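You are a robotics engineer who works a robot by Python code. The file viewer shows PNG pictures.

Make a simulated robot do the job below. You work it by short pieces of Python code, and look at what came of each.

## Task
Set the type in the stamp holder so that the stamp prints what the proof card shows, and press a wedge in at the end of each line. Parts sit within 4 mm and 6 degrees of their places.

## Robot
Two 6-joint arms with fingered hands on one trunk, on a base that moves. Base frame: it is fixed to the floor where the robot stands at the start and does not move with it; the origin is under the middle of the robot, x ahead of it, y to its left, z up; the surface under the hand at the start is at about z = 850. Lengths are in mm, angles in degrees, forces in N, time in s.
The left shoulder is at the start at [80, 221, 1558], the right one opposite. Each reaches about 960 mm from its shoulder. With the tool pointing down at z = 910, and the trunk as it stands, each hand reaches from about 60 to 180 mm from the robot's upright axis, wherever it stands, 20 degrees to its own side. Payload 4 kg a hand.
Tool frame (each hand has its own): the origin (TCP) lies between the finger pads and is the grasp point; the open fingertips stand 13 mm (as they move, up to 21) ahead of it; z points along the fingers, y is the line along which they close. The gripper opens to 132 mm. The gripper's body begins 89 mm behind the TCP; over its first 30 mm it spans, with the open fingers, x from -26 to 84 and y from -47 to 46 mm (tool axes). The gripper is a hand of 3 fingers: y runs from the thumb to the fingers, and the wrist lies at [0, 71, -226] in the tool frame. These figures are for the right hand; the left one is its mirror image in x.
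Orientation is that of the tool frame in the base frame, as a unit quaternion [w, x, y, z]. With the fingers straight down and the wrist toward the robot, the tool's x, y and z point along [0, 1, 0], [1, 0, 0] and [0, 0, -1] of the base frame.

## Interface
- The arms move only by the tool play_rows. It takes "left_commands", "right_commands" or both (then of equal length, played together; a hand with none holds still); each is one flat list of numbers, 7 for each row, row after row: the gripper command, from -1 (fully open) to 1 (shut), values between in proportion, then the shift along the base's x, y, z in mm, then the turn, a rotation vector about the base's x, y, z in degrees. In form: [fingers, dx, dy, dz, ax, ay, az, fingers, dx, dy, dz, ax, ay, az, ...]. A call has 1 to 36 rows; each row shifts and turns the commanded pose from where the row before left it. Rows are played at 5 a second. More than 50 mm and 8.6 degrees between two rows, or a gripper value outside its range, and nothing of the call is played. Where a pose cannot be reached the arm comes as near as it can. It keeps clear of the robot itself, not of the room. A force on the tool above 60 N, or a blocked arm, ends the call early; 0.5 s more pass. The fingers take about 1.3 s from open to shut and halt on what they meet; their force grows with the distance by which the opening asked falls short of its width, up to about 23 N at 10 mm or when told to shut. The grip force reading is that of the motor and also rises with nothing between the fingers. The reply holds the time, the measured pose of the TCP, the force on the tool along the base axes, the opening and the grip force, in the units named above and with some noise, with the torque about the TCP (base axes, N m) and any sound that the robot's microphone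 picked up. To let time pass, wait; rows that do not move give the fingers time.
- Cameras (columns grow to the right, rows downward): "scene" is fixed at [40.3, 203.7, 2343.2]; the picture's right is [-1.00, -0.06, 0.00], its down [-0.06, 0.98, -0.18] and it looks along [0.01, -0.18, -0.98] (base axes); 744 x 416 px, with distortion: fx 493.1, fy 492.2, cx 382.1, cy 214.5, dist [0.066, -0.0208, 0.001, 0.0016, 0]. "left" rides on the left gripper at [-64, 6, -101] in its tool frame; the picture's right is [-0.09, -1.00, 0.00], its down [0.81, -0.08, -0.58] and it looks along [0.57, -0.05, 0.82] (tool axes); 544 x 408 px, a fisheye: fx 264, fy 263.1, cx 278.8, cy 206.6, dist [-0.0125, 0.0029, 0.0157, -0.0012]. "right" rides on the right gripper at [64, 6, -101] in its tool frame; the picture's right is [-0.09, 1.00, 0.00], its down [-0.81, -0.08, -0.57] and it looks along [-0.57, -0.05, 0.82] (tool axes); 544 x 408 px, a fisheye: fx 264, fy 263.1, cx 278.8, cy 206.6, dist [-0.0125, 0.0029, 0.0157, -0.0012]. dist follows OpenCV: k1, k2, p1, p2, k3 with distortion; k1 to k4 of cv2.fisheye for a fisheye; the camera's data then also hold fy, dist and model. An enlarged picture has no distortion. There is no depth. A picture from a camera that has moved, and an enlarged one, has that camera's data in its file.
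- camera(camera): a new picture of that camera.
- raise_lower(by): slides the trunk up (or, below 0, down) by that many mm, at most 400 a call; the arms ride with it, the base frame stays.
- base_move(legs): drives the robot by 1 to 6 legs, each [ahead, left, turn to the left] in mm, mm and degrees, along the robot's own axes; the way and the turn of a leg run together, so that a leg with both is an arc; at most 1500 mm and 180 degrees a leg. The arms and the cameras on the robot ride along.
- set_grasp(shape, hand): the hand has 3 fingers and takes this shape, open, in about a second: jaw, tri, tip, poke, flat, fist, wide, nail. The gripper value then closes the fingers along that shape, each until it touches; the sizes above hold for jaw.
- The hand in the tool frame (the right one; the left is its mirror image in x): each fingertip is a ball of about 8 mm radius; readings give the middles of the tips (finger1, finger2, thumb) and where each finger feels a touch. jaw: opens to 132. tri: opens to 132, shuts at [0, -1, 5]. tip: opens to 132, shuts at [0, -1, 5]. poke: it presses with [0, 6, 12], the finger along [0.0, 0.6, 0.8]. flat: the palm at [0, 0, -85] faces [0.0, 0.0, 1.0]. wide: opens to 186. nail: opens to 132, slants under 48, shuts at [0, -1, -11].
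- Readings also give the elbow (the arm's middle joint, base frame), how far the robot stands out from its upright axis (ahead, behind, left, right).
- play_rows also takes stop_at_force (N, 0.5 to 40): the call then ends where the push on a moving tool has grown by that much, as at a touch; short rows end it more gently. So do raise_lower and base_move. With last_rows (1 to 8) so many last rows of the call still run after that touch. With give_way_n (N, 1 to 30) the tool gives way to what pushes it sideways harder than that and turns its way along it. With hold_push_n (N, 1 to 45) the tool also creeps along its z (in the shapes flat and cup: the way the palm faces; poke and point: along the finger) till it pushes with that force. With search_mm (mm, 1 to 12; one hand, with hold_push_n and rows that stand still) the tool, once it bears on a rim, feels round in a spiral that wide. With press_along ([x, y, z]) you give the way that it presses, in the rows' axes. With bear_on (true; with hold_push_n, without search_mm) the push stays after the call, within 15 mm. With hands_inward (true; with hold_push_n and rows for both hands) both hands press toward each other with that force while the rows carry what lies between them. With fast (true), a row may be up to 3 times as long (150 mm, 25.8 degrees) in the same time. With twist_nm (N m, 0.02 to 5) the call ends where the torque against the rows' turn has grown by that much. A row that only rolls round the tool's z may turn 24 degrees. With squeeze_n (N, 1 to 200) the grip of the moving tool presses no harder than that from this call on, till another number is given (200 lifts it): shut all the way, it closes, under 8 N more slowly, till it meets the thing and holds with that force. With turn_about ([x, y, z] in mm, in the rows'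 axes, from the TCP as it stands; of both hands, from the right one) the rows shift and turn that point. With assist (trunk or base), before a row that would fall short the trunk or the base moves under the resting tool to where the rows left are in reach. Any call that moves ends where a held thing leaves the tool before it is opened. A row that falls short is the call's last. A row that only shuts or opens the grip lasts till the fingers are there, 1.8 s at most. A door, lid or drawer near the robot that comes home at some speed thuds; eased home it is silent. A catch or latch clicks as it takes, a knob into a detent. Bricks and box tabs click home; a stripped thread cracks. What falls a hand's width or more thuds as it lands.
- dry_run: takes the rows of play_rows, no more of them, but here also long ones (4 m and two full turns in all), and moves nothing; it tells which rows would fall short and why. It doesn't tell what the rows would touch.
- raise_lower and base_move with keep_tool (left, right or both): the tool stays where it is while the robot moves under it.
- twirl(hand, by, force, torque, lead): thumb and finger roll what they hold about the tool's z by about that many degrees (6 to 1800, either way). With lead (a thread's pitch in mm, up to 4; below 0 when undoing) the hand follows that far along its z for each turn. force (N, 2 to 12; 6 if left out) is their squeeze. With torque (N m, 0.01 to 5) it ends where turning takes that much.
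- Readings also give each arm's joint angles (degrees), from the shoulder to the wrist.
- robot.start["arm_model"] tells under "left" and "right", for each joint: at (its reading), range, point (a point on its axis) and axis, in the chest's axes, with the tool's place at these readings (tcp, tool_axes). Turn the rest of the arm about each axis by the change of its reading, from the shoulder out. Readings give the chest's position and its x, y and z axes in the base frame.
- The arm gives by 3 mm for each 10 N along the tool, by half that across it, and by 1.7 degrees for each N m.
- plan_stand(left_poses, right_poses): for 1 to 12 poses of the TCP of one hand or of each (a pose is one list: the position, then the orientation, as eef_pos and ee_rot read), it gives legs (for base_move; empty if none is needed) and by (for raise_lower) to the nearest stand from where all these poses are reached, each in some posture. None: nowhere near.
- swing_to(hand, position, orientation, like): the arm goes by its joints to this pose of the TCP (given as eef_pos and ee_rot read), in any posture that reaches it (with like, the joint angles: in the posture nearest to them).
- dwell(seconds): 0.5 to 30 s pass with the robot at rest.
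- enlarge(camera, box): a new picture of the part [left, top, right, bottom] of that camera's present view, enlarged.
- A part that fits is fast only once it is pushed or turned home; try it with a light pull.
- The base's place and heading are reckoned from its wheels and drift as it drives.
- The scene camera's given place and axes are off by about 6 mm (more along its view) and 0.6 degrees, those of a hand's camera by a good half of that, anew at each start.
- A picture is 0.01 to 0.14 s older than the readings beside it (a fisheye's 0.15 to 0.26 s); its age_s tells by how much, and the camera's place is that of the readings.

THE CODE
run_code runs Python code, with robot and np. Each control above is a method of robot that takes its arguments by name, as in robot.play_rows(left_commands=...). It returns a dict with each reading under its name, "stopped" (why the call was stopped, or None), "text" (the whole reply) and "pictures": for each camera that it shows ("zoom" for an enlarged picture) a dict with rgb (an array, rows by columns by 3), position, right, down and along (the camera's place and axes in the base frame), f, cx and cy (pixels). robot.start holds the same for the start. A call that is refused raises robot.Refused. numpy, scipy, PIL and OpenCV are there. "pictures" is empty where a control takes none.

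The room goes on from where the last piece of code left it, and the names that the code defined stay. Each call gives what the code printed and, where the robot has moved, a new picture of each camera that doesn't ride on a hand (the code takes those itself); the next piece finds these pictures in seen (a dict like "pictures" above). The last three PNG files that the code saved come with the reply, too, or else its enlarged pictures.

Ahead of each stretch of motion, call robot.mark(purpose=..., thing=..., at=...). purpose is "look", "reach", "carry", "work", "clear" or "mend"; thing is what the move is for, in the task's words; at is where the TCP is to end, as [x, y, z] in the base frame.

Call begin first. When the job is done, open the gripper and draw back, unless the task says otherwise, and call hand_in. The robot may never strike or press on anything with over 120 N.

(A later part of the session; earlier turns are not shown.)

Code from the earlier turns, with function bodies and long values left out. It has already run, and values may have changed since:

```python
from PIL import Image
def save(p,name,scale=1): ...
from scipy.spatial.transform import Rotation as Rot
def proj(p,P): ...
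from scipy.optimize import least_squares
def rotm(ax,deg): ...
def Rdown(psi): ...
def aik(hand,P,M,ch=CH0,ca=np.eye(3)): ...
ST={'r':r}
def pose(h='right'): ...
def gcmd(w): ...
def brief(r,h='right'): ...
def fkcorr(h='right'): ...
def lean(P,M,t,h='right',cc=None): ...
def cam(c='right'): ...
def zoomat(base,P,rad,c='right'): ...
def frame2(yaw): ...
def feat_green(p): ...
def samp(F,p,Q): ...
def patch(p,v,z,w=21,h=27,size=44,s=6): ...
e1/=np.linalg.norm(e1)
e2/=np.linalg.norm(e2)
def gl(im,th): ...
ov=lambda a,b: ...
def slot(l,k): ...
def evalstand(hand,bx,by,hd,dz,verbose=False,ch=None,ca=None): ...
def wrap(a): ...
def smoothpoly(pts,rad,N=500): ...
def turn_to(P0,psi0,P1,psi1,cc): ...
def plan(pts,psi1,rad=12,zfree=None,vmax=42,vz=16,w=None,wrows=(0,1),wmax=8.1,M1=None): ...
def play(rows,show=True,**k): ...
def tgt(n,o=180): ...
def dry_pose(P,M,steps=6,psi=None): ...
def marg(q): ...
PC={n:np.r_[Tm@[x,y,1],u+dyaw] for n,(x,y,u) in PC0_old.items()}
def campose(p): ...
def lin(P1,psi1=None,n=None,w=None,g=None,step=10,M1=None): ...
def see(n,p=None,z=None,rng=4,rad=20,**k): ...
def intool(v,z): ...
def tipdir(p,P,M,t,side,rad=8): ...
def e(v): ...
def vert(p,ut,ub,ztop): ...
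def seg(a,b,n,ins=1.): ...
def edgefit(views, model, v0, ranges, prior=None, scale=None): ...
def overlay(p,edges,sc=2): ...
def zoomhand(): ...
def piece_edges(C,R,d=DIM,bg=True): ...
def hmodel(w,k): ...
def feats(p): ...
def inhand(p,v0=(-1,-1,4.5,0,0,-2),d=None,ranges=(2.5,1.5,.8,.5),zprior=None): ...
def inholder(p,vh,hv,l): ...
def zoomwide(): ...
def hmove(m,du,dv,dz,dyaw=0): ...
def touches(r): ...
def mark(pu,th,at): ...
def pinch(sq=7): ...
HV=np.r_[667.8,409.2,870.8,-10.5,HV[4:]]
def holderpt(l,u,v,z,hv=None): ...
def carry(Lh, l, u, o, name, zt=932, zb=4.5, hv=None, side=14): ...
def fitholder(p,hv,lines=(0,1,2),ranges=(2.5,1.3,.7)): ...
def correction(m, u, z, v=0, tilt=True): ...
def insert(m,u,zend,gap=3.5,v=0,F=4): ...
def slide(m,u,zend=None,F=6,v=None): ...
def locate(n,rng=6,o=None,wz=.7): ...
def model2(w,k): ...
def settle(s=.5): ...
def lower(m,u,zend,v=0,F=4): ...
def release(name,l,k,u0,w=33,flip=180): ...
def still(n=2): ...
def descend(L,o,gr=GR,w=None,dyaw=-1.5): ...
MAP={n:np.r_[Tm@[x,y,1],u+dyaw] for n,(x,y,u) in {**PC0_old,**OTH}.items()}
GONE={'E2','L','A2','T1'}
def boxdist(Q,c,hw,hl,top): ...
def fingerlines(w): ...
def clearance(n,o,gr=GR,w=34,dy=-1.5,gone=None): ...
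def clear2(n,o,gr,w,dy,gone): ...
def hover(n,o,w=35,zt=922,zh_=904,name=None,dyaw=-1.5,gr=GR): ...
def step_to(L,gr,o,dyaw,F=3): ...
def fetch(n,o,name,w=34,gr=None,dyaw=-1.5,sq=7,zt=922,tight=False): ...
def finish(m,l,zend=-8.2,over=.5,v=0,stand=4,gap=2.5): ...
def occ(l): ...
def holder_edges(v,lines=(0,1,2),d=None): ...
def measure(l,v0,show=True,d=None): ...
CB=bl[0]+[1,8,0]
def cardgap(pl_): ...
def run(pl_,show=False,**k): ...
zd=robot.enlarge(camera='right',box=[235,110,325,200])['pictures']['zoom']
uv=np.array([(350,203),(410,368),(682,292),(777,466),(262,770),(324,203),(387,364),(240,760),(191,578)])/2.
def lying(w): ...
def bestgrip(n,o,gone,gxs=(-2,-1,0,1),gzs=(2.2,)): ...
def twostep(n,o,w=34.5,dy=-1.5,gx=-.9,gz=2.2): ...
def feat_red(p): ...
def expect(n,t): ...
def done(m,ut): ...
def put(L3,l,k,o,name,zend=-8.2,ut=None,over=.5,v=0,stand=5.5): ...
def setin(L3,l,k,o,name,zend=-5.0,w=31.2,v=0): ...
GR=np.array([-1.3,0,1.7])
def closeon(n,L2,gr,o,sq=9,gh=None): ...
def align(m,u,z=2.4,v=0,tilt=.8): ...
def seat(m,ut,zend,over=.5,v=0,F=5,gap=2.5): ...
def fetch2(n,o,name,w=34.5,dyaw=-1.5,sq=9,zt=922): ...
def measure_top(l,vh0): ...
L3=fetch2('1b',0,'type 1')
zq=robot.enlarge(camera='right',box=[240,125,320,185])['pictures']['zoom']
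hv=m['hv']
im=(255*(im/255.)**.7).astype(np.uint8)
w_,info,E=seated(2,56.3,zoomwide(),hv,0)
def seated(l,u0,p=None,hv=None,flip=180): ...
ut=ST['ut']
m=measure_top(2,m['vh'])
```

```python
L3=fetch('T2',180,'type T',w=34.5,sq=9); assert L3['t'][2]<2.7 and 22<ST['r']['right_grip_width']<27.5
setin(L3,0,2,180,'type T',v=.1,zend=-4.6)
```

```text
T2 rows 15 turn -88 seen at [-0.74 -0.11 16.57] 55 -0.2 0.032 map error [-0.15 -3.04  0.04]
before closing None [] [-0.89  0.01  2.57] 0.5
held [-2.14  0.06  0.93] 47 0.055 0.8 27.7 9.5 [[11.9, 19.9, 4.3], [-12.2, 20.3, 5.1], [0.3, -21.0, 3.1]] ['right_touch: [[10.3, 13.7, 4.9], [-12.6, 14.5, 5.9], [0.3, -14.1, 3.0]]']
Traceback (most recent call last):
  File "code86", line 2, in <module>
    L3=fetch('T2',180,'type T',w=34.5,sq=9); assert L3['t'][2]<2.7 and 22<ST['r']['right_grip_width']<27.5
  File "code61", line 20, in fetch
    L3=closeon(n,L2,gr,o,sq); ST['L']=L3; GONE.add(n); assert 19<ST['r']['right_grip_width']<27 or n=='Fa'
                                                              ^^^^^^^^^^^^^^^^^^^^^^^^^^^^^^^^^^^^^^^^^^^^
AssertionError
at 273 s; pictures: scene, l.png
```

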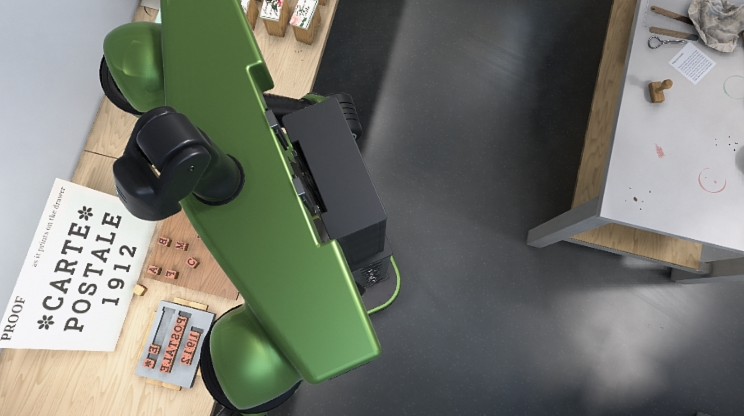

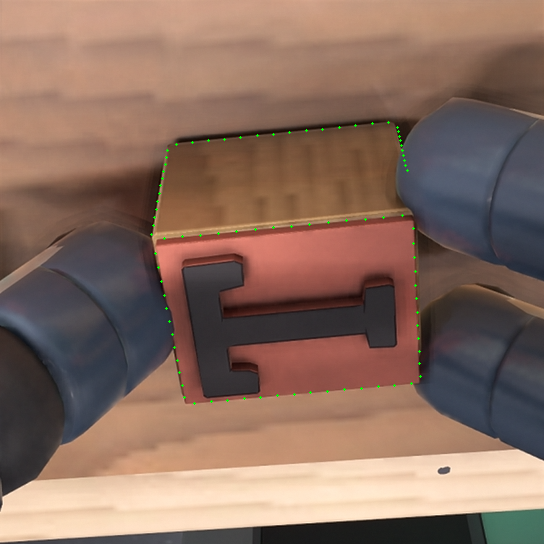

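```python
def fetch(n,o,name,w=34.5,gr=None,dyaw=-1.5,sq=9,zt=922):
    gr=GR if gr is None else np.array(gr,float)
    pl_=hover(n,o,w=w,name=name,dyaw=dyaw,zt=zt,gr=gr); r=run(pl_); assert r['stopped'] is None,r['stopped']
    settle(); L=locate(n); print(n,'rows',pl_['n'],'turn',round(pl_['dpsi']),'seen at',L['t'],round(L['sc']),round(L['dz'],1),round(L['med'],3),'map error',L['v'][:3]-PC[n])
    assert L['sc']>25 and abs(L['dz'])<4; PC[n]=L['v'][:3].copy()
    r=descend(L,o,gr,dyaw=dyaw); L2=locate(n,3); ST['L']=L2; print('before closing',r['stopped'],touches(r),L2['t'],round(L2['dz'],1))
    assert r['stopped'] is None and np.abs(L2['t']-gr).max()<3
    L3=closeon(n,L2,gr,o,sq); ST['L']=L3; GONE.add(n); assert 22<ST['r']['right_grip_width']<29 and L3['t'][2]<2.8
    return L3
GR=np.array([-1.2,0,2.0])
L3=ST['L']; setin(L3,0,2,180,'type T',v=.1,zend=-4.4)
```

```text
carry rows 45 268
in hand [-2.26 -0.44  1.53 -0.57  0.11  0.29] 0.02 holder [668.31 410.02 871.07 -10.62] 0.039 153 | bottom [80.67  2.11  5.39] top [80.53  2.21 29.85] yaw -1.57
align [-1.17  2.41 -3.  ] [ 0.24 -0.24  1.57]
in hand [-2.26 -0.13  1.37 -0.86  0.09  0.34] 0.015 holder [666.98 410.35 871.34 -10.54] 0.047 146 | bottom [78.46  0.24  2.16] top [78.5   0.55 26.62] yaw -0.13
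seat None [-0.5, -0.4, -0.2] ['right_touch: [[10.3, 13.6, 5.7], [-11.3, 14.1, 4.2], [-0.3, -13.7, 3.3]]']
in hand [-2.33  0.53  1.06 -0.09  0.41  0.59] 0.016 holder [668.61 409.31 870.9  -10.61] 0.019 90 | bottom [56.04  0.25 -3.42] top [55.86  0.16 21.04] yaw 0.13
released 31.1 [] seated u,v,z,yaw [57.15  0.13 14.52 -0.57] 0.02
at 290 s; pictures: scene, a.png, s.png
```

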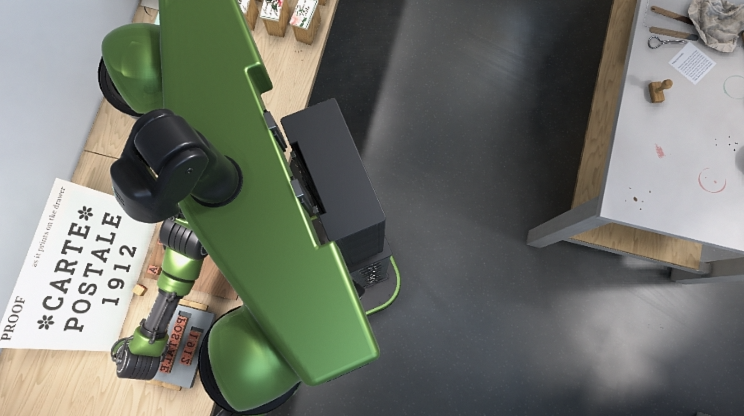

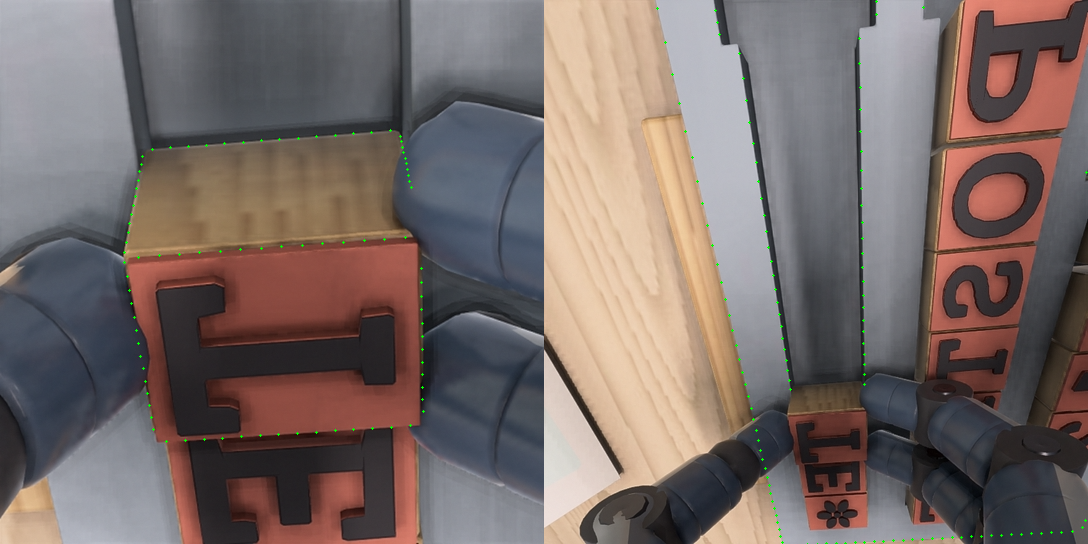

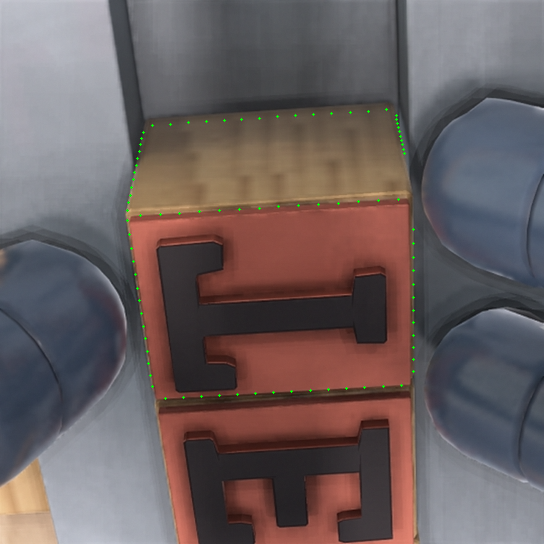

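```python
HV[:2]=[668.0,409.9]
PC['R']=np.array([603.5,-63.8,-11.4])
L3=fetch('R',180,'type R')
setin(L3,0,3,180,'type R',v=.1,zend=-4.7)
```

```text
R rows 14 turn -3 seen at [-1.92  0.76 18.77] 53 0.2 0.028 map error [-0.5   0.47 -0.38]
before closing None [] [-1.81  0.9   1.62] 0.5
held [-1.76  0.27  0.44] 46 0.037 -0.5 25.2 8.5 [[12.4, 20.4, 4.4], [-11.4, 20.4, 5.0], [0.0, -20.0, 2.6]] ['right_touch: [[9.8, 14.3, 4.4], [-10.5, 14.5, 4.8], [-0.4, -14.2, 4.5]]']
carry rows 15 3
in hand [-1.83  0.1   0.86  0.4   0.11  1.07] 0.022 holder [668.3  411.13 870.83 -10.49] 0.045 156 | bottom [85.87  0.54  4.8 ] top [85.74  0.46 29.26] yaw -0.45
seat None [-0.4, -0.9, -0.5] ['right_touch: [[10.1, 14.0, 5.2], [-10.7, 13.9, 5.0], [-0.8, -13.7, 4.6]]']
in hand [-1.76  0.16  0.82  0.27  0.13  1.06] 0.018 holder [667.59 410.77 871.22 -10.59] 0.045 136 | bottom [78.22  0.15 -4.96] top [78.    0.12 19.49] yaw 0.07
released 30.4 [] seated u,v,z,yaw [78.64 -0.18 14.19  0.21] 0.024
at 305 s; pictures: scene, l.png, a.png, s.png
```

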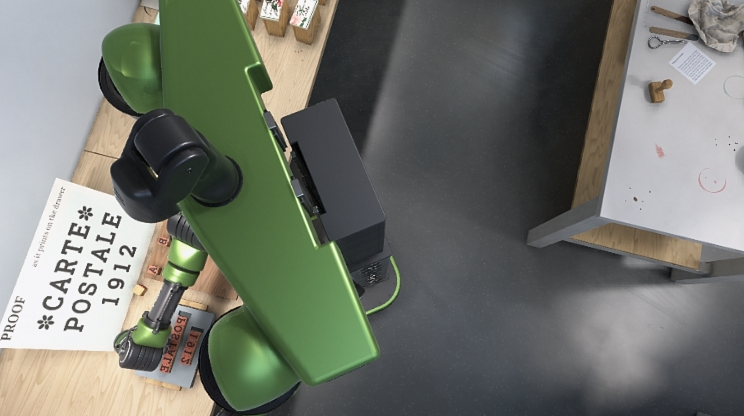

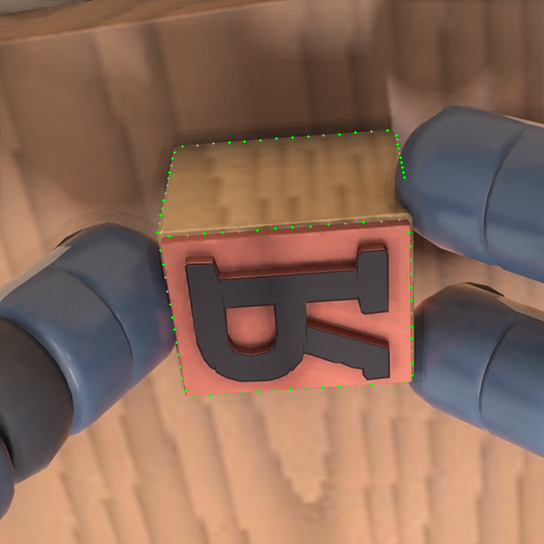

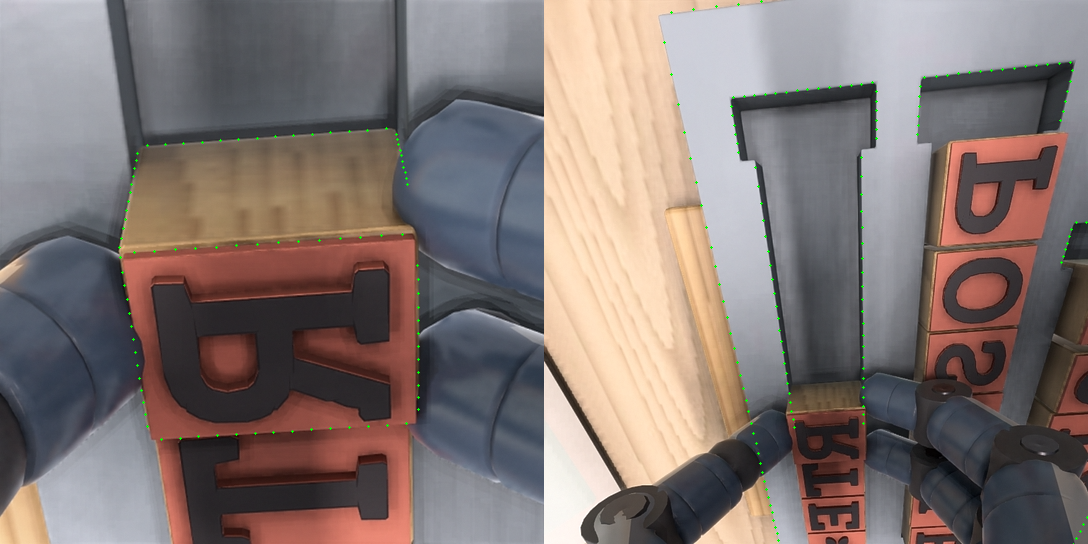

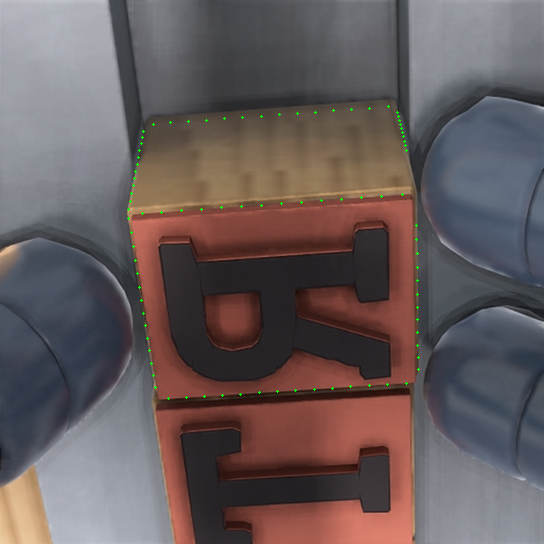

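```python
MAP['A1'][2]=-12.1; PC['A1']=MAP['A1']+[1,-.5,0]; GR=np.array([-1.1,0,2.2])
L3=fetch2('A1',180,'type A',dyaw=0); assert L3['t'][2]<2.8 and 22<ST['r']['right_grip_width']<29
setin(L3,0,4,180,'type A',v=.1,zend=-4.7)
```

```text
{'end': (np.float64(-1.1), np.float64(5.75), np.float64(2.2)), 'nb': np.float64(1.6), 'own': np.float64(-2.3), 'mid': (np.float64(-1.1), np.float64(1.75), np.float64(8.2)), 'nbmid': np.float64(2.3)}
A1 rows 9 turn -3 seen at [-0.67  3.68 18.06] 53 0.7 0.025 map error [-2.05 -0.72 -0.21]
half way None [] [-1.76  2.25  7.95]
before closing None [] [-1.14  3.28  2.19] 0.8
held [-1.13  0.07  1.86] 46 0.046 0.6 24.5 7.8 [[11.9, 19.0, 5.5], [-12.8, 19.3, 5.1], [0.1, -21.4, 4.1]] ['right_touch: [[11.6, 14.9, 4.6], [-10.8, 13.8, 4.6], [-0.3, -13.6, 3.6]]']
carry rows 10 1
in hand [-1.22  0.43  1.75  1.19 -0.17 -0.14] 0.017 holder [666.58 409.46 871.25 -10.64] 0.046 145 | bottom [105.73  -2.43   4.1 ] top [105.78  -2.91  28.55] yaw -0.88
align [ 2.52  0.44 -1.7 ] [0.06 0.89 0.88]
in hand [-1.23  0.33  1.82  0.98 -0.15 -0.1 ] 0.018 holder [670.05 411.07 872.34 -10.67] 0.04 141 | bottom [104.67   0.55   2.24] top [104.71   0.51  26.7 ] yaw 0.26
seat None [-0.1, 0.8, -0.6] ['right_touch: [[11.1, 13.9, 5.5], [-11.3, 13.9, 5.3], [0.2, -13.7, 4.1]]']
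in hand [-1.27  0.36  1.88  0.87 -0.16 -0.25] 0.02 holder [668.44 410.5  871.99 -10.61] 0.047 139 | bottom [100.7   -0.05  -5.2 ] top [100.7    0.03  19.26] yaw 0.38
released 31.1 [] seated u,v,z,yaw [100.91   0.01  14.07   0.07] 0.024
at 320 s; pictures: scene, l.png, a.png, s.png
```

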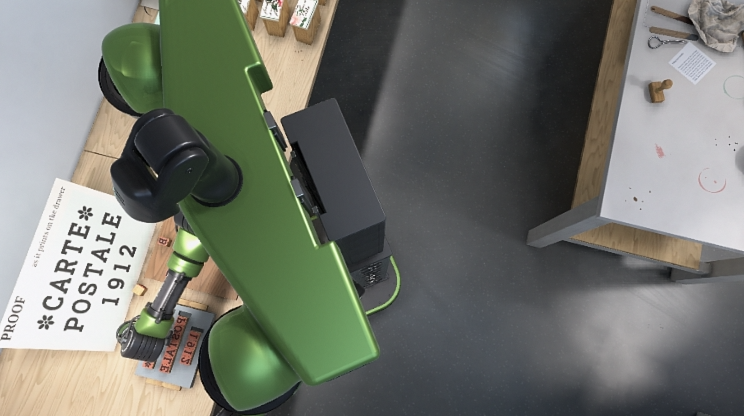

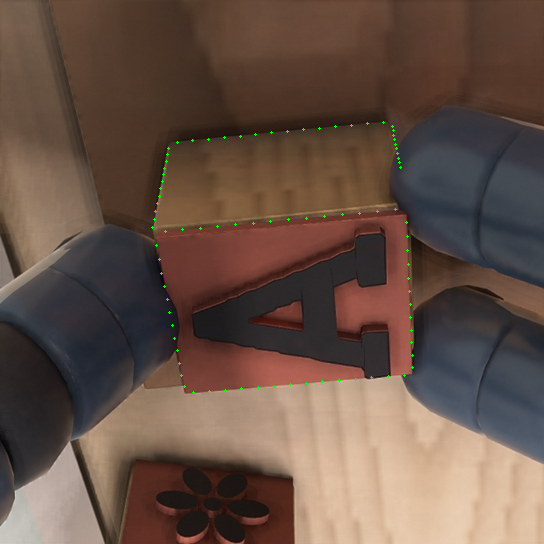

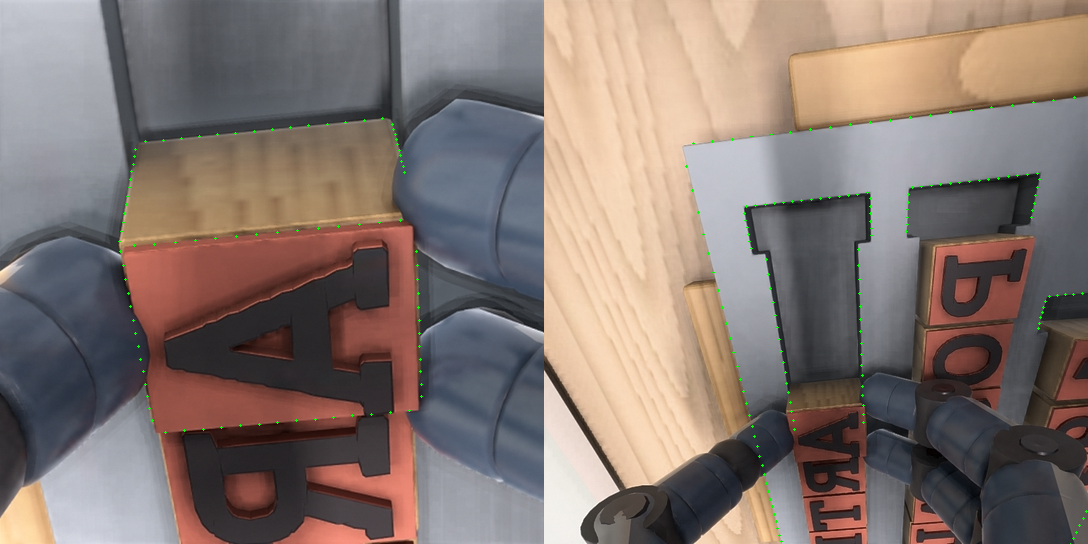

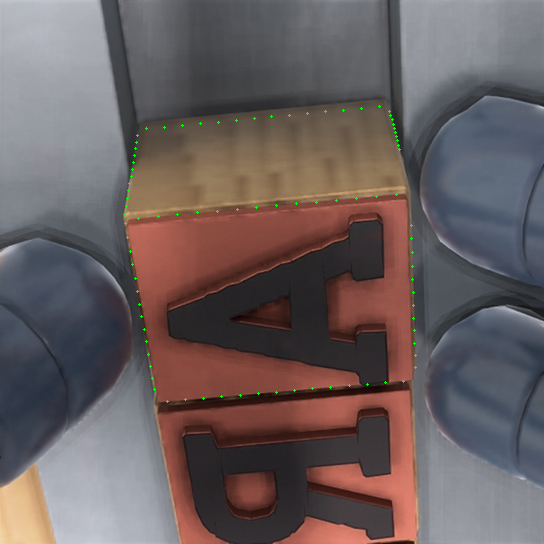

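```python
L3=fetch('C',0,'type C')
HVA=HV.copy(); HVB=HV.copy(); HVB[:2]=[669.8,407.5]; HV=HVB
m=put(L3,0,5,0,'type C',stand=8.5)
```

```text
C rows 9 turn -22 seen at [-1.05  1.57 20.29] 50 1.3 0.016 map error [ 2.02 -0.84 -0.2 ]
before closing None [] [-0.34 -0.9  -0.24] -0.9
held [-1.14 -0.03  1.36] 41 0.046 1.7 25.8 9.1 [[12.1, 19.0, 5.5], [-12.2, 20.1, 4.7], [0.1, -20.7, 3.3]] ['right_touch: [[11.0, 12.9, 5.1], [-10.9, 14.0, 5.3], [0.1, -14.7, 4.4]]']
carry rows 29 -159
in hand [-1.01 -0.18  1.55  0.66 -0.16 -1.18] 0.015 holder [669.72 408.71 871.57 -10.65] 0.061 116 | bottom [132.24   1.66   3.63] top [132.     2.05  28.09] yaw -0.39
at 333 s; pictures: scene, l.png, a.png
```

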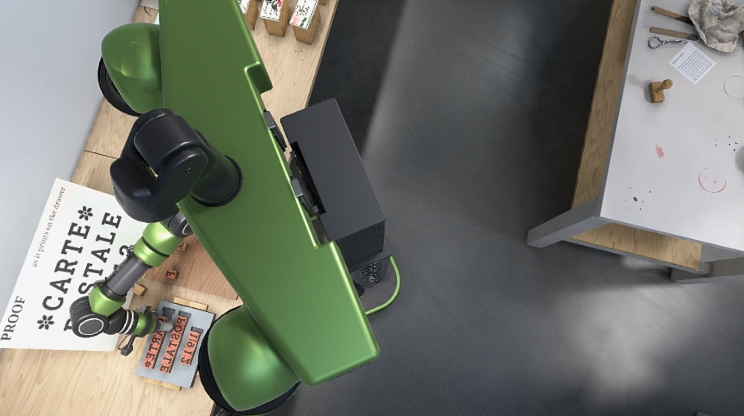

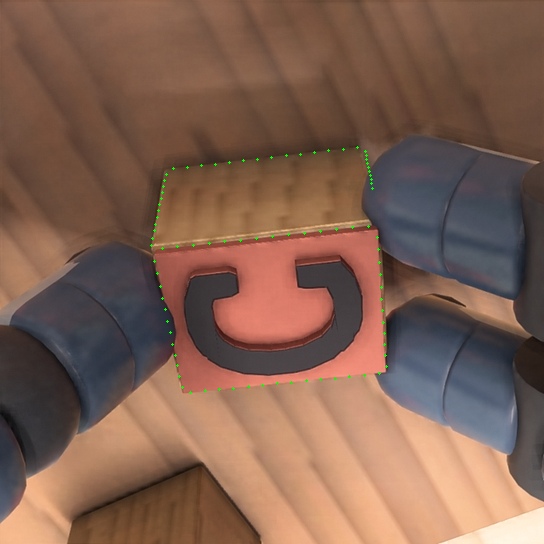

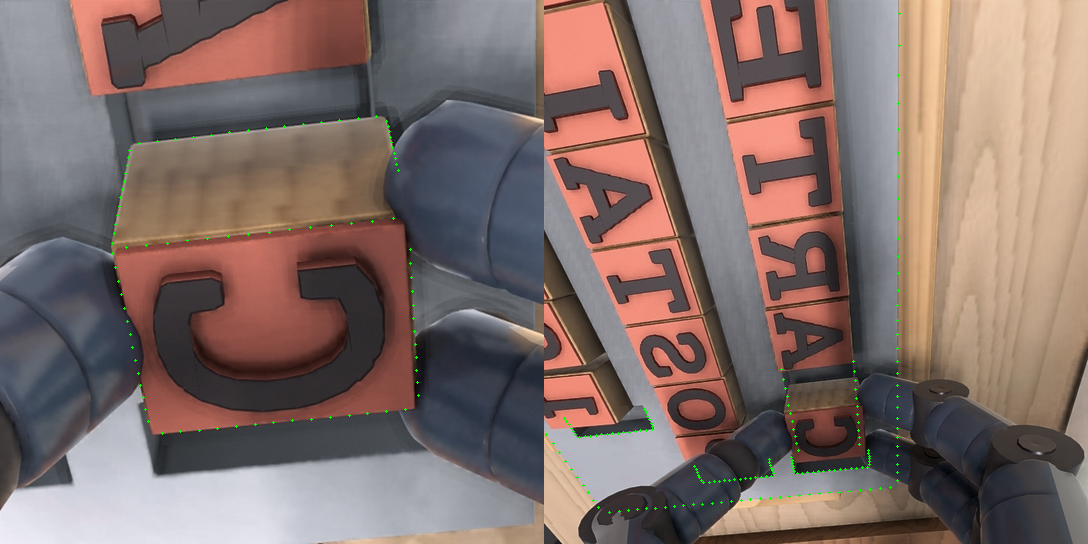

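```python
ut=ST['ut']; align(m,ut+8,2.4,0); m=measure(0,m['vh']); assert abs(m['bot'][1])<.85
r=seat(m,ut,-4.8,over=.3,v=.1); m=measure_top(0,m['vh'])
if done(m,ut): release('type C',0,5,ut,w=31,flip=0)
```

```text
align [-1.44  1.16 -1.22] [ 0.31 -0.8   0.39]
in hand [-1.01 -0.17  1.54  0.66 -0.16 -1.19] 0.019 holder [668.32 407.94 871.89 -10.61] 0.049 120 | bottom [131.29   0.52   2.53] top [131.12   0.56  26.99] yaw 0.14
seat None [0.3, -0.1, 0.1] ['right_touch: [[11.2, 12.5, 5.1], [-10.6, 13.7, 4.4], [0.5, -13.3, 4.0]]']
in hand (top only) [-1.11 -0.1   1.67  0.66 -0.16 -1.13] 0.027 holder [668.46 408.14 872.33 -10.6 ] 0.06 | bottom [122.59  -0.1   -5.23] top [122.57  -0.01  19.23] yaw -0.45
released 30.2 [] seated u,v,z,yaw [124.77  -0.07  13.88  -0.8 ] 0.023
at 337 s; pictures: scene, a.png, s.png
```

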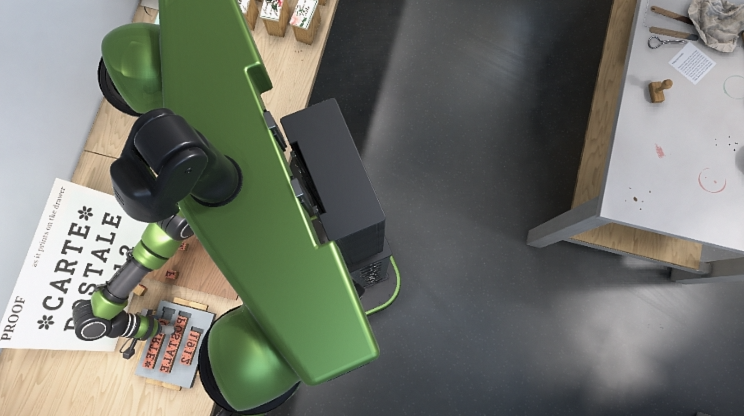

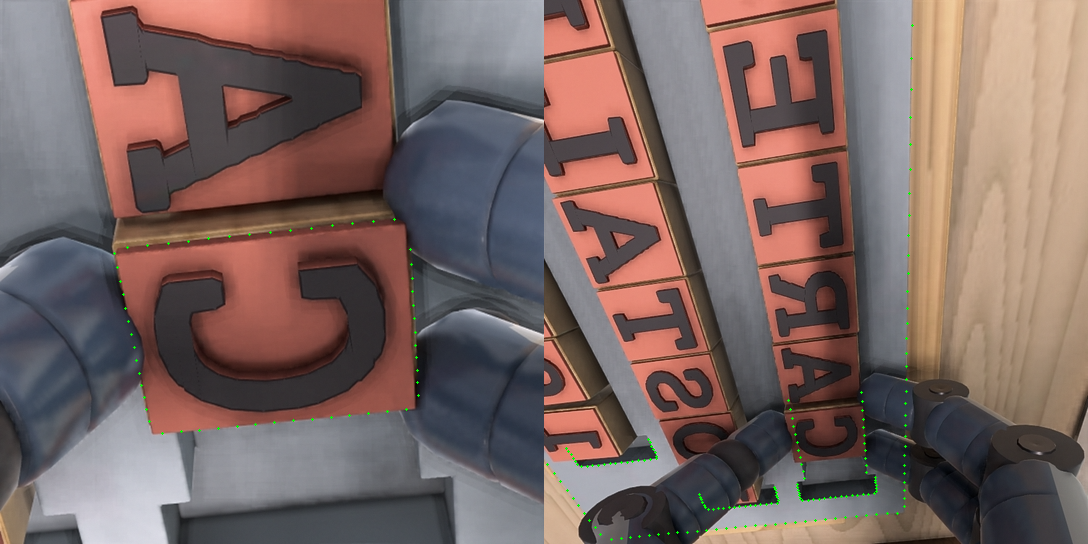

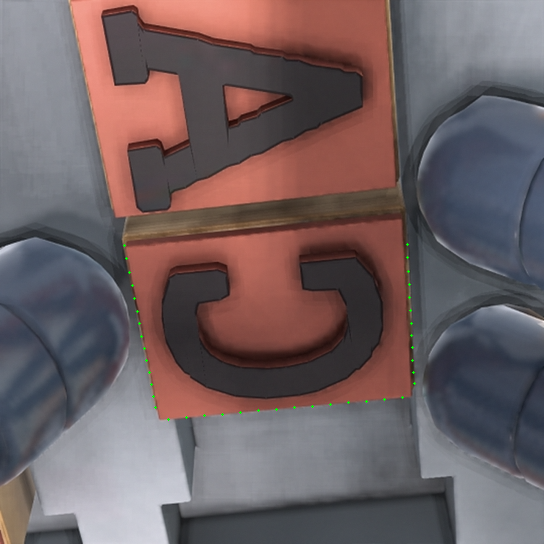

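```python
HV=HVA.copy(); cc=fkcorr(); ZTRAY=860.7; ZTAB=850.7
REST={k:MAP[k] for k in ('B','F','M','U','4','7','W1','W2','W3')}
def handsph(w):
    y=w/2+8; S=[]
    for x in (12,-12): S+=[[x,y,5,8.5],[x,y+14,-13,9],[x,y+22,-30,10],[x,y+28,-45,12],[x,y+16,-70,12]]
    S+=[[0,-y,4,9.3],[0,-y-11,-15,10],[0,-y-25,-44,13],[0,-y-14,-70,13],[0,0,-115,42],[0,25,-115,32],[0,-25,-115,32],[68,5,-104,22],[0,35,-170,55],[0,71,-226,62]]
    return np.array(S,float)
def envgap(P,M,w,surf):
    S=handsph(w); W=P+S[:,:3]@M.T; W[:,2]-=1.9   # into the camera's heights
    d=[min((boxdist(W,b,*((5.6,17.6,880.5) if k[0]=='W' else (11.1,14,886.5)))-S[:,3]).min() for k,b in REST.items())]
    s_=np.clip((W-CB)@e1,0,430); t=np.clip((W-CB)@e2,0,300); d.append((np.linalg.norm(W-(CB+s_[:,None]*e1+t[:,None]*e2),axis=1)-S[:,3]).min())
    d.append((W[:,2]-S[:,3]-surf)[[1,2,3,4,6,7,8,9,11,12,13,14,15,16,17,18,19]].min()); return np.array(d)
def rollpose(c,beta,surf,al,th,side=1,b0=14.5,a0=-.3,lift=0):
    # tool pose (heights as read) when the lying piece at c has been rolled by th about its foot edge
    a=np.array([np.cos(np.radians(beta)),np.sin(np.radians(beta)),0]); ax=np.cross(a,[0,0,1])   # turning about ax lifts the red end
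    M0=rotm(ax,-al)@Rdown(beta-90*side); mid=np.array([c[0],c[1],surf+1.9+b0])+a*a0; P0=mid-M0@[0,0,4.6]
    piv=np.array([c[0],c[1],surf+1.9])-a*13; R=rotm(ax,th); return piv+R@(P0-piv)+[0,0,lift],R@M0
res=[]
for c in [(x,y) for x in range(520,681,20) for y in (-60,-45,-30,100,115,130,145)]:
    tr=frame2(-10.4)[:,:2]@(np.array(c)-MAP['B'][:2])
    if not(-88<tr[0]<128 and tr[1]<-8): continue
    for beta in range(-180,180,15):
        ps=[(np.r_[c,ZTRAY+22],Rdown(beta+180))]+[rollpose(c,beta,ZTRAY,15,t) for t in (0,30,65)]+[(np.r_[c,890],Rdown(beta-90))]
        qs=[aik('right',P,M,*cc) for P,M in ps]
        if any(q is None for q in qs): continue
        mg=min(marg(q) for q in qs); 
        if mg<4: continue
        gap=min(envgap(P,M,40,ZTRAY)[:2].min() for P,M in ps)
        j7=[-20]+[q[5] for q in qs]; cost=np.abs(np.diff(j7)).sum()+min(abs(j7[-1]+92),abs(j7[-1]-62))
        if gap>8: res.append((round(cost),round(mg),round(gap),c,beta,np.round(j7[1:]).tolist()))
res.sort(); 
for r_ in res[:14]: print(r_)
print(len(res)); print(aik('right',[735,197,872],Rdown(63),*cc),aik('right',[735,197,897],Rdown(63),*cc),envgap(np.array([732,198,872.]),Rdown(63),36,ZTAB))
```

```text
(177, 5, 12, (540, 145), -60, [-53.0, -141.0, -125.0, -125.0, -128.0])
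(196, 6, 26, (560, 145), -60, [-56.0, -148.0, -128.0, -127.0, -133.0])
(206, 7, 18, (560, 130), -60, [-56.0, -152.0, -128.0, -127.0, -135.0])
(238, 9, 8, (580, 115), -60, [-60.0, -163.0, -132.0, -129.0, -142.0])
(252, 4, 8, (580, 100), -60, [-61.0, -168.0, -133.0, -130.0, -144.0])
(384, 5, 12, (560, 145), 75, [149.0, 75.0, 49.0, 0.0, 65.0])
(558, 16, 9, (560, 145), 45, [-156.0, 95.0, 74.0, 17.0, 87.0])
(901, 14, 10, (540, 145), 15, [-111.0, 116.0, 118.0, -149.0, 114.0])
(904, 7, 14, (560, 145), 15, [-115.0, 114.0, 112.0, -152.0, 112.0])
(942, 18, 12, (560, 130), 0, [-102.0, 123.0, 139.0, -146.0, 125.0])
(955, 19, 16, (560, 145), 0, [-101.0, 125.0, 143.0, -147.0, 128.0])
(995, 9, 18, (580, 115), -15, [-93.0, 131.0, 163.0, -143.0, 139.0])
(1007, 6, 15, (580, 130), -15, [-92.0, 134.0, 166.0, -144.0, 142.0])
(1037, 5, 11, (580, 115), -30, [-82.0, 146.0, -167.0, -139.0, 164.0])
15
[ -18.57   29.65   40.45  -11.81 -108.51  -17.35] [ -18.57   26.92   49.53  -12.34 -114.71  -18.78] [43.08 -0.41 23.4 ]
at 337 s; pictures: none, as the robot has not moved
```

```python
o=least_squares(lambda w:(proj(zd,lying([w[0],w[1],ZTAB,w[2]]))-uv).ravel(),[735,200,-116]); FALL=o.x; print(FALL)
CB=CB+[2.5,0,0]
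cF=np.array([FALL[0],FALL[1],0.]); psi1=FALL[2]+180; Mg=Rdown(psi1); Pg=cF+[0,0,ZTAB+21]-Mg@[-4,0,0]
Ph=Pg+[-3,-2,21]; Mh=lean(Ph,Mg,7); print(Pg,aik('right',Pg,Mg,*cc),aik('right',Ph,Mh,*cc),aik('right',Ph,Mg,*cc))
for dz in (16,18,21): print(dz,aik('right',Pg+[0,0,dz],Rdown(psi1+4),*cc)[4])
mark('mend','type flower',Pg); P,M=pose()
Ph=Pg+[-1,0,17]
pl_=plan([[P[0],P[1],918],Ph+[-12,0,18],Ph],psi1+4,rad=[(12,30),(30,12)],w=36,wrows=(.2,.7),zfree=903)
print(pl_['n'],cardgap(pl_)); print(np.c_[pl_['Ps'],pl_['qs']].round(0)); print(robot.dry_run(right_commands=pl_['rows'])['text'])
```

```text
[ 735.61  197.37 -116.78]
[732.04 199.17 871.7 ] [ -18.99   29.52   40.62  -11.68 -108.58  -17.16] [ -19.22   19.96   60.78  -12.1  -112.17  -17.64] [ -19.07   26.32   49.74  -12.11 -114.39  -18.39]
16 -112.1734947029951
18 -112.63828050100243
21 -113.32337104353677
14 13.668637077881858
[[ 646.  289.  898.  -24.   21.   58.   35.  -98.   63.]
 [ 649.  290.  912.  -24.   21.   61.   35. -101.   63.]
 [ 662.  289.  915.  -23.   22.   61.   32. -103.   56.]
 [ 674.  286.  916.  -23.   23.   59.   29. -105.   49.]
 [ 685.  283.  915.  -22.   24.   58.   25. -106.   41.]
 [ 696.  278.  914.  -22.   25.   56.   21. -107.   33.]
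 [ 706.  273.  912.  -22.   25.   55.   16. -108.   25.]
 [ 715.  267.  911.  -21.   25.   55.   10. -109.   16.]
 [ 724.  259.  910.  -21.   25.   54.    5. -109.    8.]
 [ 729.  249.  909.  -21.   25.   54.   -1. -110.   -1.]
 [ 730.  233.  907.  -21.   25.   55.   -6. -112.  -10.]
 [ 731.  218.  904.  -21.   25.   54.  -12. -113.  -18.]
 [ 734.  206.  894.  -20.   26.   51.  -14. -112.  -22.]
 [ 731.  199.  889.  -20.   27.   48.  -14. -113.  -22.]]
every row is in reach
right fingertips at the last pose, as now bent (base frame): [[729.0, 225.0, 885.0], [751.0, 216.0, 885.0], [722.0, 177.0, 885.0]]
at 337 s; pictures: scene
```

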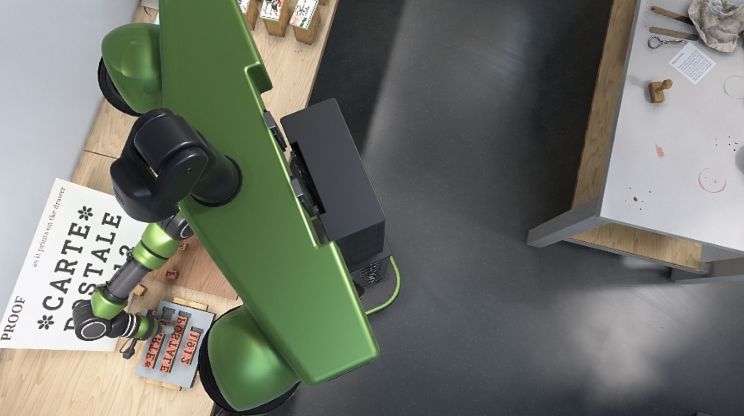

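```python
r=run(pl_); settle(); brief(ST['r'])
def lying_edges(w,zs):
    b=np.radians(w[2]); a=np.array([np.cos(b),np.sin(b),0]); l=np.array([-a[1],a[0],0]); up=np.array([0,0,1.]); c=np.array([w[0],w[1],zs]); T=lambda s_,t,h:c+a*s_+l*t+up*h
    sg=np.sign((CAMP-c)@l)
    return [(seg(T(10.3,-13.6,21.8),T(10.3,13.6,21.8),14),a,'red',-1,.02),(seg(T(-12.5,-14,22),T(-12.5,14,22),14),-a,'lum',0,.03),
            (seg(T(-12.5,-14*sg,22),T(10.3,-14*sg,22),12),-l*sg,'warm',0,.02),(seg(T(-12.5,14*sg,22),T(10.3,14*sg,22),12),l*sg,'lum',0,.03),(seg(T(-12.5,14*sg,0),T(10.3,14*sg,0),12),l*sg,'lum',0,.03)]
def locate_lying(w0,zs):
    global CAMP
    p=cam(); CAMP=p['position']; zz=zoomat(p,[w0[0],w0[1],zs+15],26)
    w,info=edgefit([zz],lambda w,k:lying_edges(w,w[3]),[*w0,zs],(3,2,1,.6),prior=lambda w:np.full(6,(w[3]-zs)*.1))
    P,M=campose(zz); X=np.array([w[0],w[1],w[3]+22]); Image.fromarray(overlay(zz,lying_edges(w,w[3]),2)).save('l.png')
    print('lying',w,round(info['med'],3),info['cnt'],'top in tool',M.T@(X-P)); return dict(w=w,X=X,P=P,M=M,t=M.T@(X-P))
LF=locate_lying(FALL,ZTAB); save(cam(),'a.png',1.5)
```

```text
t 341.3 stop None pos [729.7, 197.8, 889.9] yaw 67.2 zax [0.001, 0.004, -1.0] F [-0.8, 0.2, 0.5] w 35.5 gf 0.0 q [-19.7, 26.4, 0.0, 49.1, -14.2, -112.7, -21.8] tips [[11.7, 25.8, 5.6], [-11.3, 26.1, 6.3], [0.4, -26.0, 3.4]]
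lying [ 735.44  196.86 -116.65  847.07] 0.054 [14, 14, 12, 12, 12] top in tool [-5.52 -0.41 19.48]
at 341 s; pictures: scene, l.png, a.png
```

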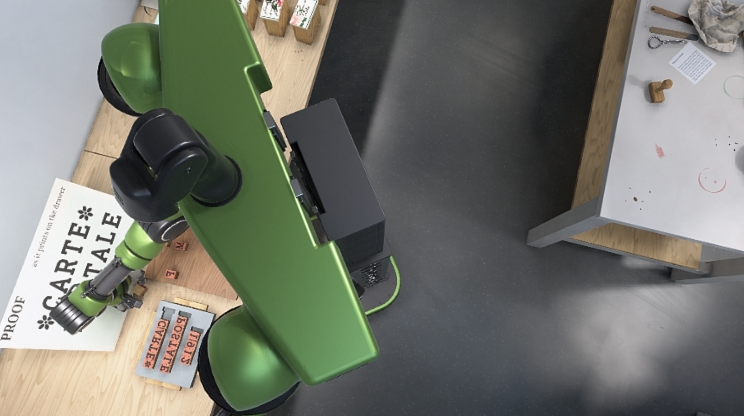

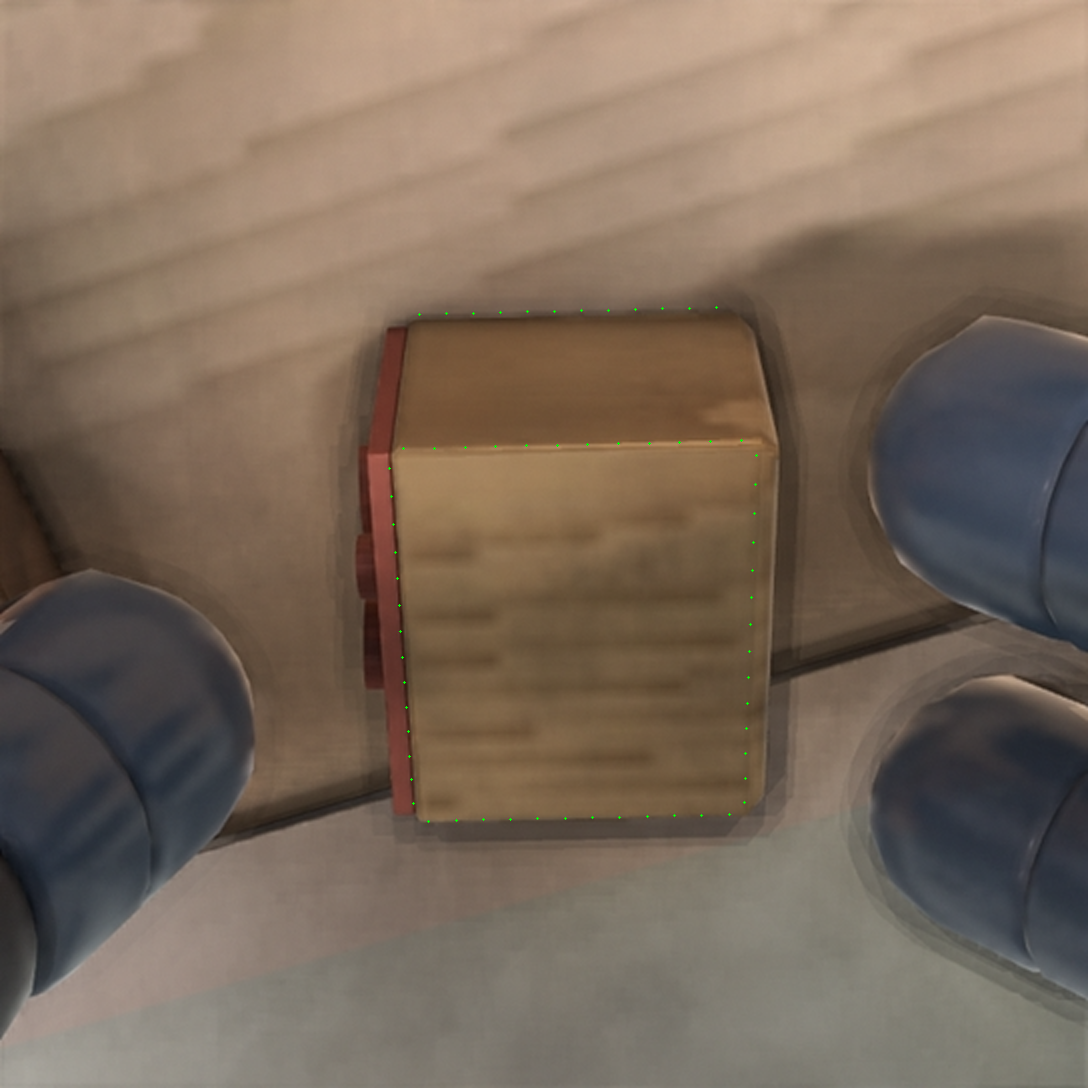

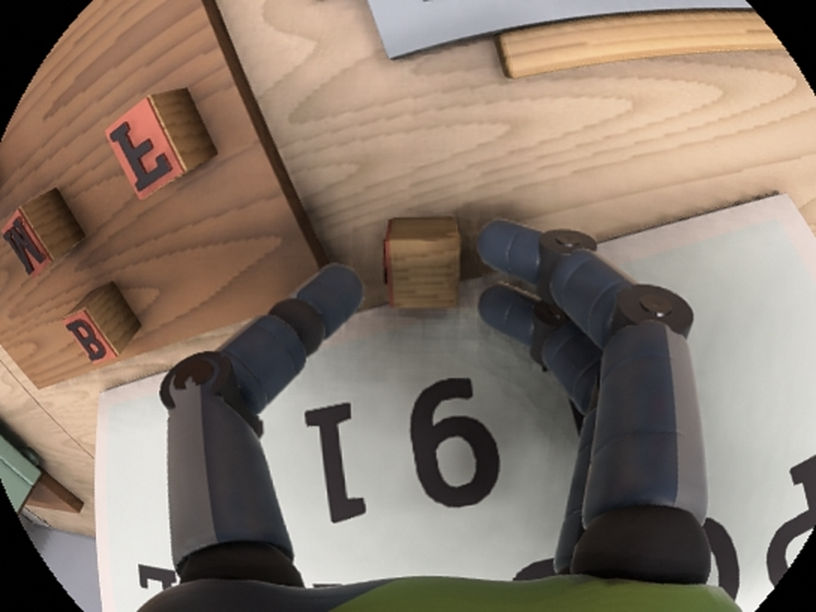

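```python
ZTAB=847.6; ZTRAY=859.3
def lying_edges(w,zs):
    b=np.radians(w[2]); a=np.array([np.cos(b),np.sin(b),0]); l=np.array([-a[1],a[0],0]); up=np.array([0,0,1.]); c=np.array([w[0],w[1],zs]); T=lambda s_,t,h:c+a*s_+l*t+up*h
    sg=np.sign((CAMP-c)@l)
    return [(seg(T(10.3,-13.6,21.8),T(10.3,13.6,21.8),14),a,'red',-1,.02),(seg(T(-13.8,-12.7,20.7),T(-13.8,12.7,20.7),14),-a,'lum',0,.03),
            (seg(T(-12.5,-14*sg,22),T(10.3,-14*sg,22),12),-l*sg,'warm',0,.02),(seg(T(-12.5,14*sg,22),T(10.3,14*sg,22),12),l*sg,'lum',0,.03),(seg(T(-12.5,14*sg,0),T(10.3,14*sg,0),12),l*sg,'lum',0,.03)]
L=dict(LF,v=np.array([0,0,LF['w'][2]]))
r=descend(L,180,np.array([-4.5,-.2,-.3]),w=34,dyaw=-1); print(r['stopped'],touches(r)); LF=locate_lying(LF['w'][:3],ZTAB)
if r['stopped'] is None:
    g=gcmd(20); r=play([g,0,0,0,0,0,0]*2,squeeze_n=9); print(touches(r)); settle(); LF=locate_lying(LF['w'][:3],ZTAB)
```

```text
None ['right_touch: [-, [-15.7, 22.9, 14.1], -]']
lying [ 736.65  196.3  -116.6   847.64] 0.084 [14, 14, 12, 12, 12] top in tool [-4.79 -0.95  0.26]
t 344.4 stop None pos [732.1, 198.3, 870.7] yaw 62.3 zax [0.0, 0.002, -1.0] F [-0.3, -0.1, -0.7] w 24.8 gf 5.7 q [-19.0, 29.7, 0.0, 40.0, -11.1, -108.0, -16.3] tips [[11.8, 18.4, 4.3], [-12.6, 19.4, 5.3], [-0.5, -20.2, 4.1]]
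['right_touch: [[10.0, 12.9, 5.0], [-11.8, 13.8, 4.6], [0.9, -14.2, 4.4]]']
lying [ 737.63  196.63 -116.68  848.48] 0.088 [14, 14, 12, 12, 12] top in tool [-4.62 -0.28 -0.61]
at 345 s; pictures: scene, l.png
```

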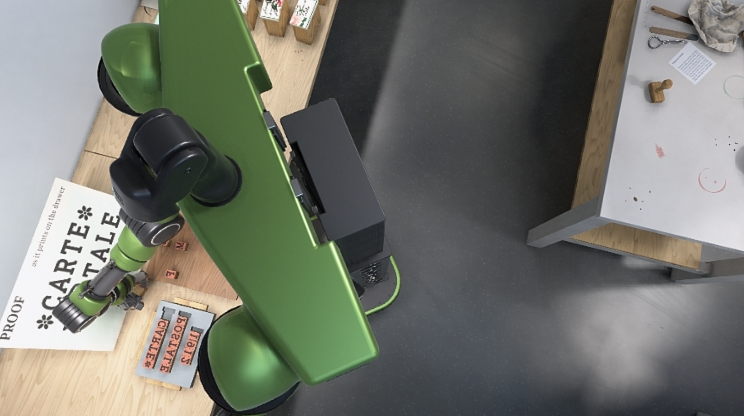

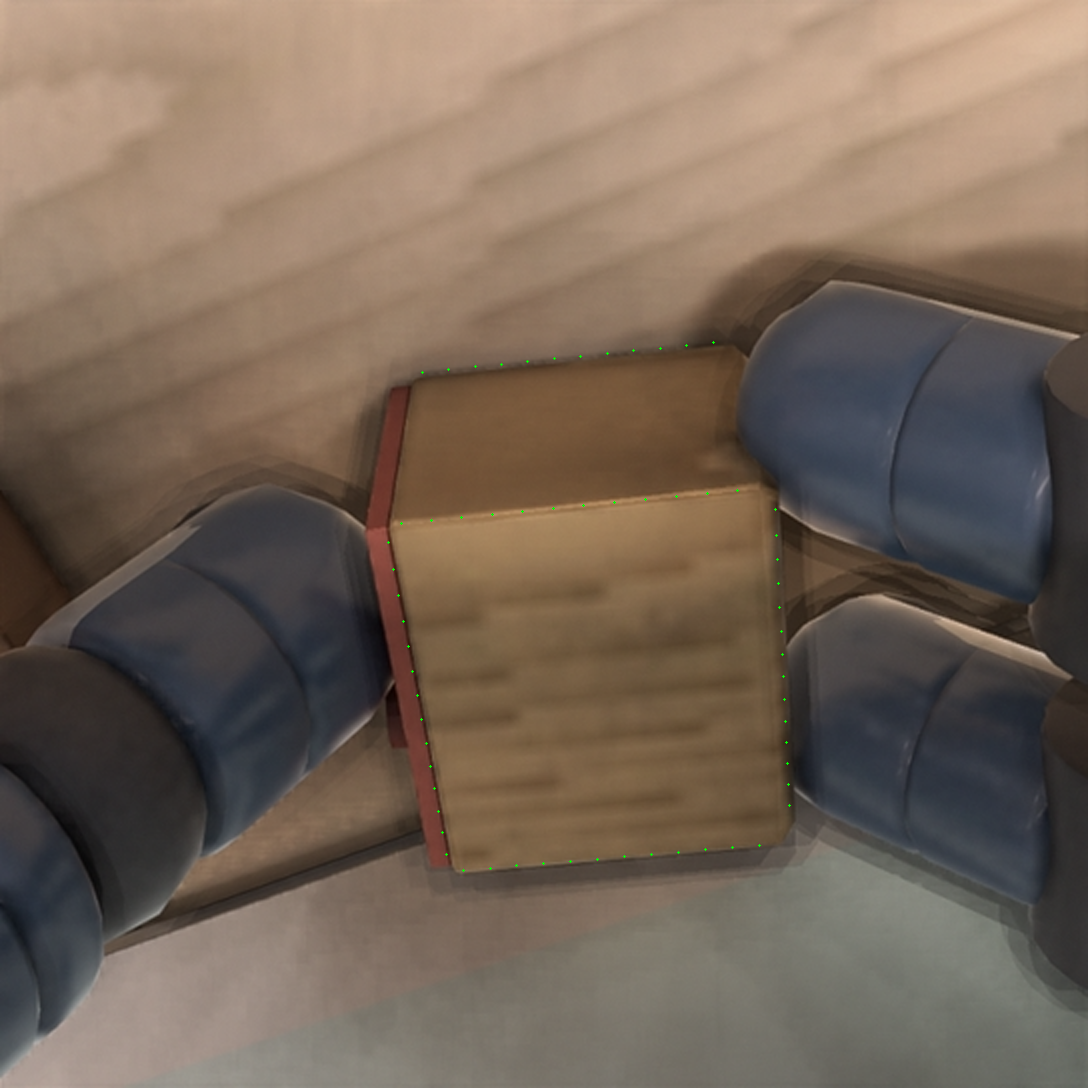

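```python
cR=np.array([560,133.]); BETA=-60; psi1=BETA+180-1; Mg=Rdown(psi1); Pg=np.r_[cR,ZTRAY+22+2.5]-Mg@LF['t']
mark('mend','type flower',Pg); P,M=pose()
pl_=plan([[P[0]-3,P[1],884],[695,188,916],[Pg[0],Pg[1],916],Pg],psi1,rad=[8,20,(30,14)],zfree=880,vmax=32)
print(pl_['n'],cardgap(pl_)); print(np.c_[pl_['Ps'],pl_['qs']].round(0)); print(robot.dry_run(right_commands=pl_['rows'])['text'])
```

```text
13 2.7076000066034105
[[ 738.  206.  876.  -19.   29.   42.  -11. -107.  -17.]
 [ 737.  211.  889.  -20.   26.   50.  -12. -109.  -19.]
 [ 731.  215.  901.  -21.   22.   58.  -15. -110.  -23.]
 [ 722.  217.  912.  -23.   18.   65.  -18. -110.  -28.]
 [ 703.  215.  916.  -25.   14.   72.  -21. -109.  -34.]
 [ 680.  205.  916.  -27.   10.   78.  -24. -109.  -39.]
 [ 656.  196.  916.  -30.    6.   83.  -27. -108.  -45.]
 [ 631.  185.  916.  -33.    2.   87.  -29. -108.  -49.]
 [ 605.  173.  916.  -36.   -2.   91.  -31. -108.  -53.]
 [ 579.  161.  914.  -39.   -5.   95.  -33. -107.  -56.]
 [ 564.  148.  902.  -41.   -7.   94.  -33. -107.  -57.]
 [ 560.  140.  888.  -41.   -6.   91.  -32. -107.  -55.]
 [ 556.  131.  883.  -41.   -6.   90.  -32. -109.  -55.]]
every row is in reach
right fingertips at the last pose, as now bent (base frame): [[536.0, 142.0, 877.0], [557.0, 155.0, 877.0], [566.0, 114.0, 878.0]]
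at 345 s; pictures: scene
```

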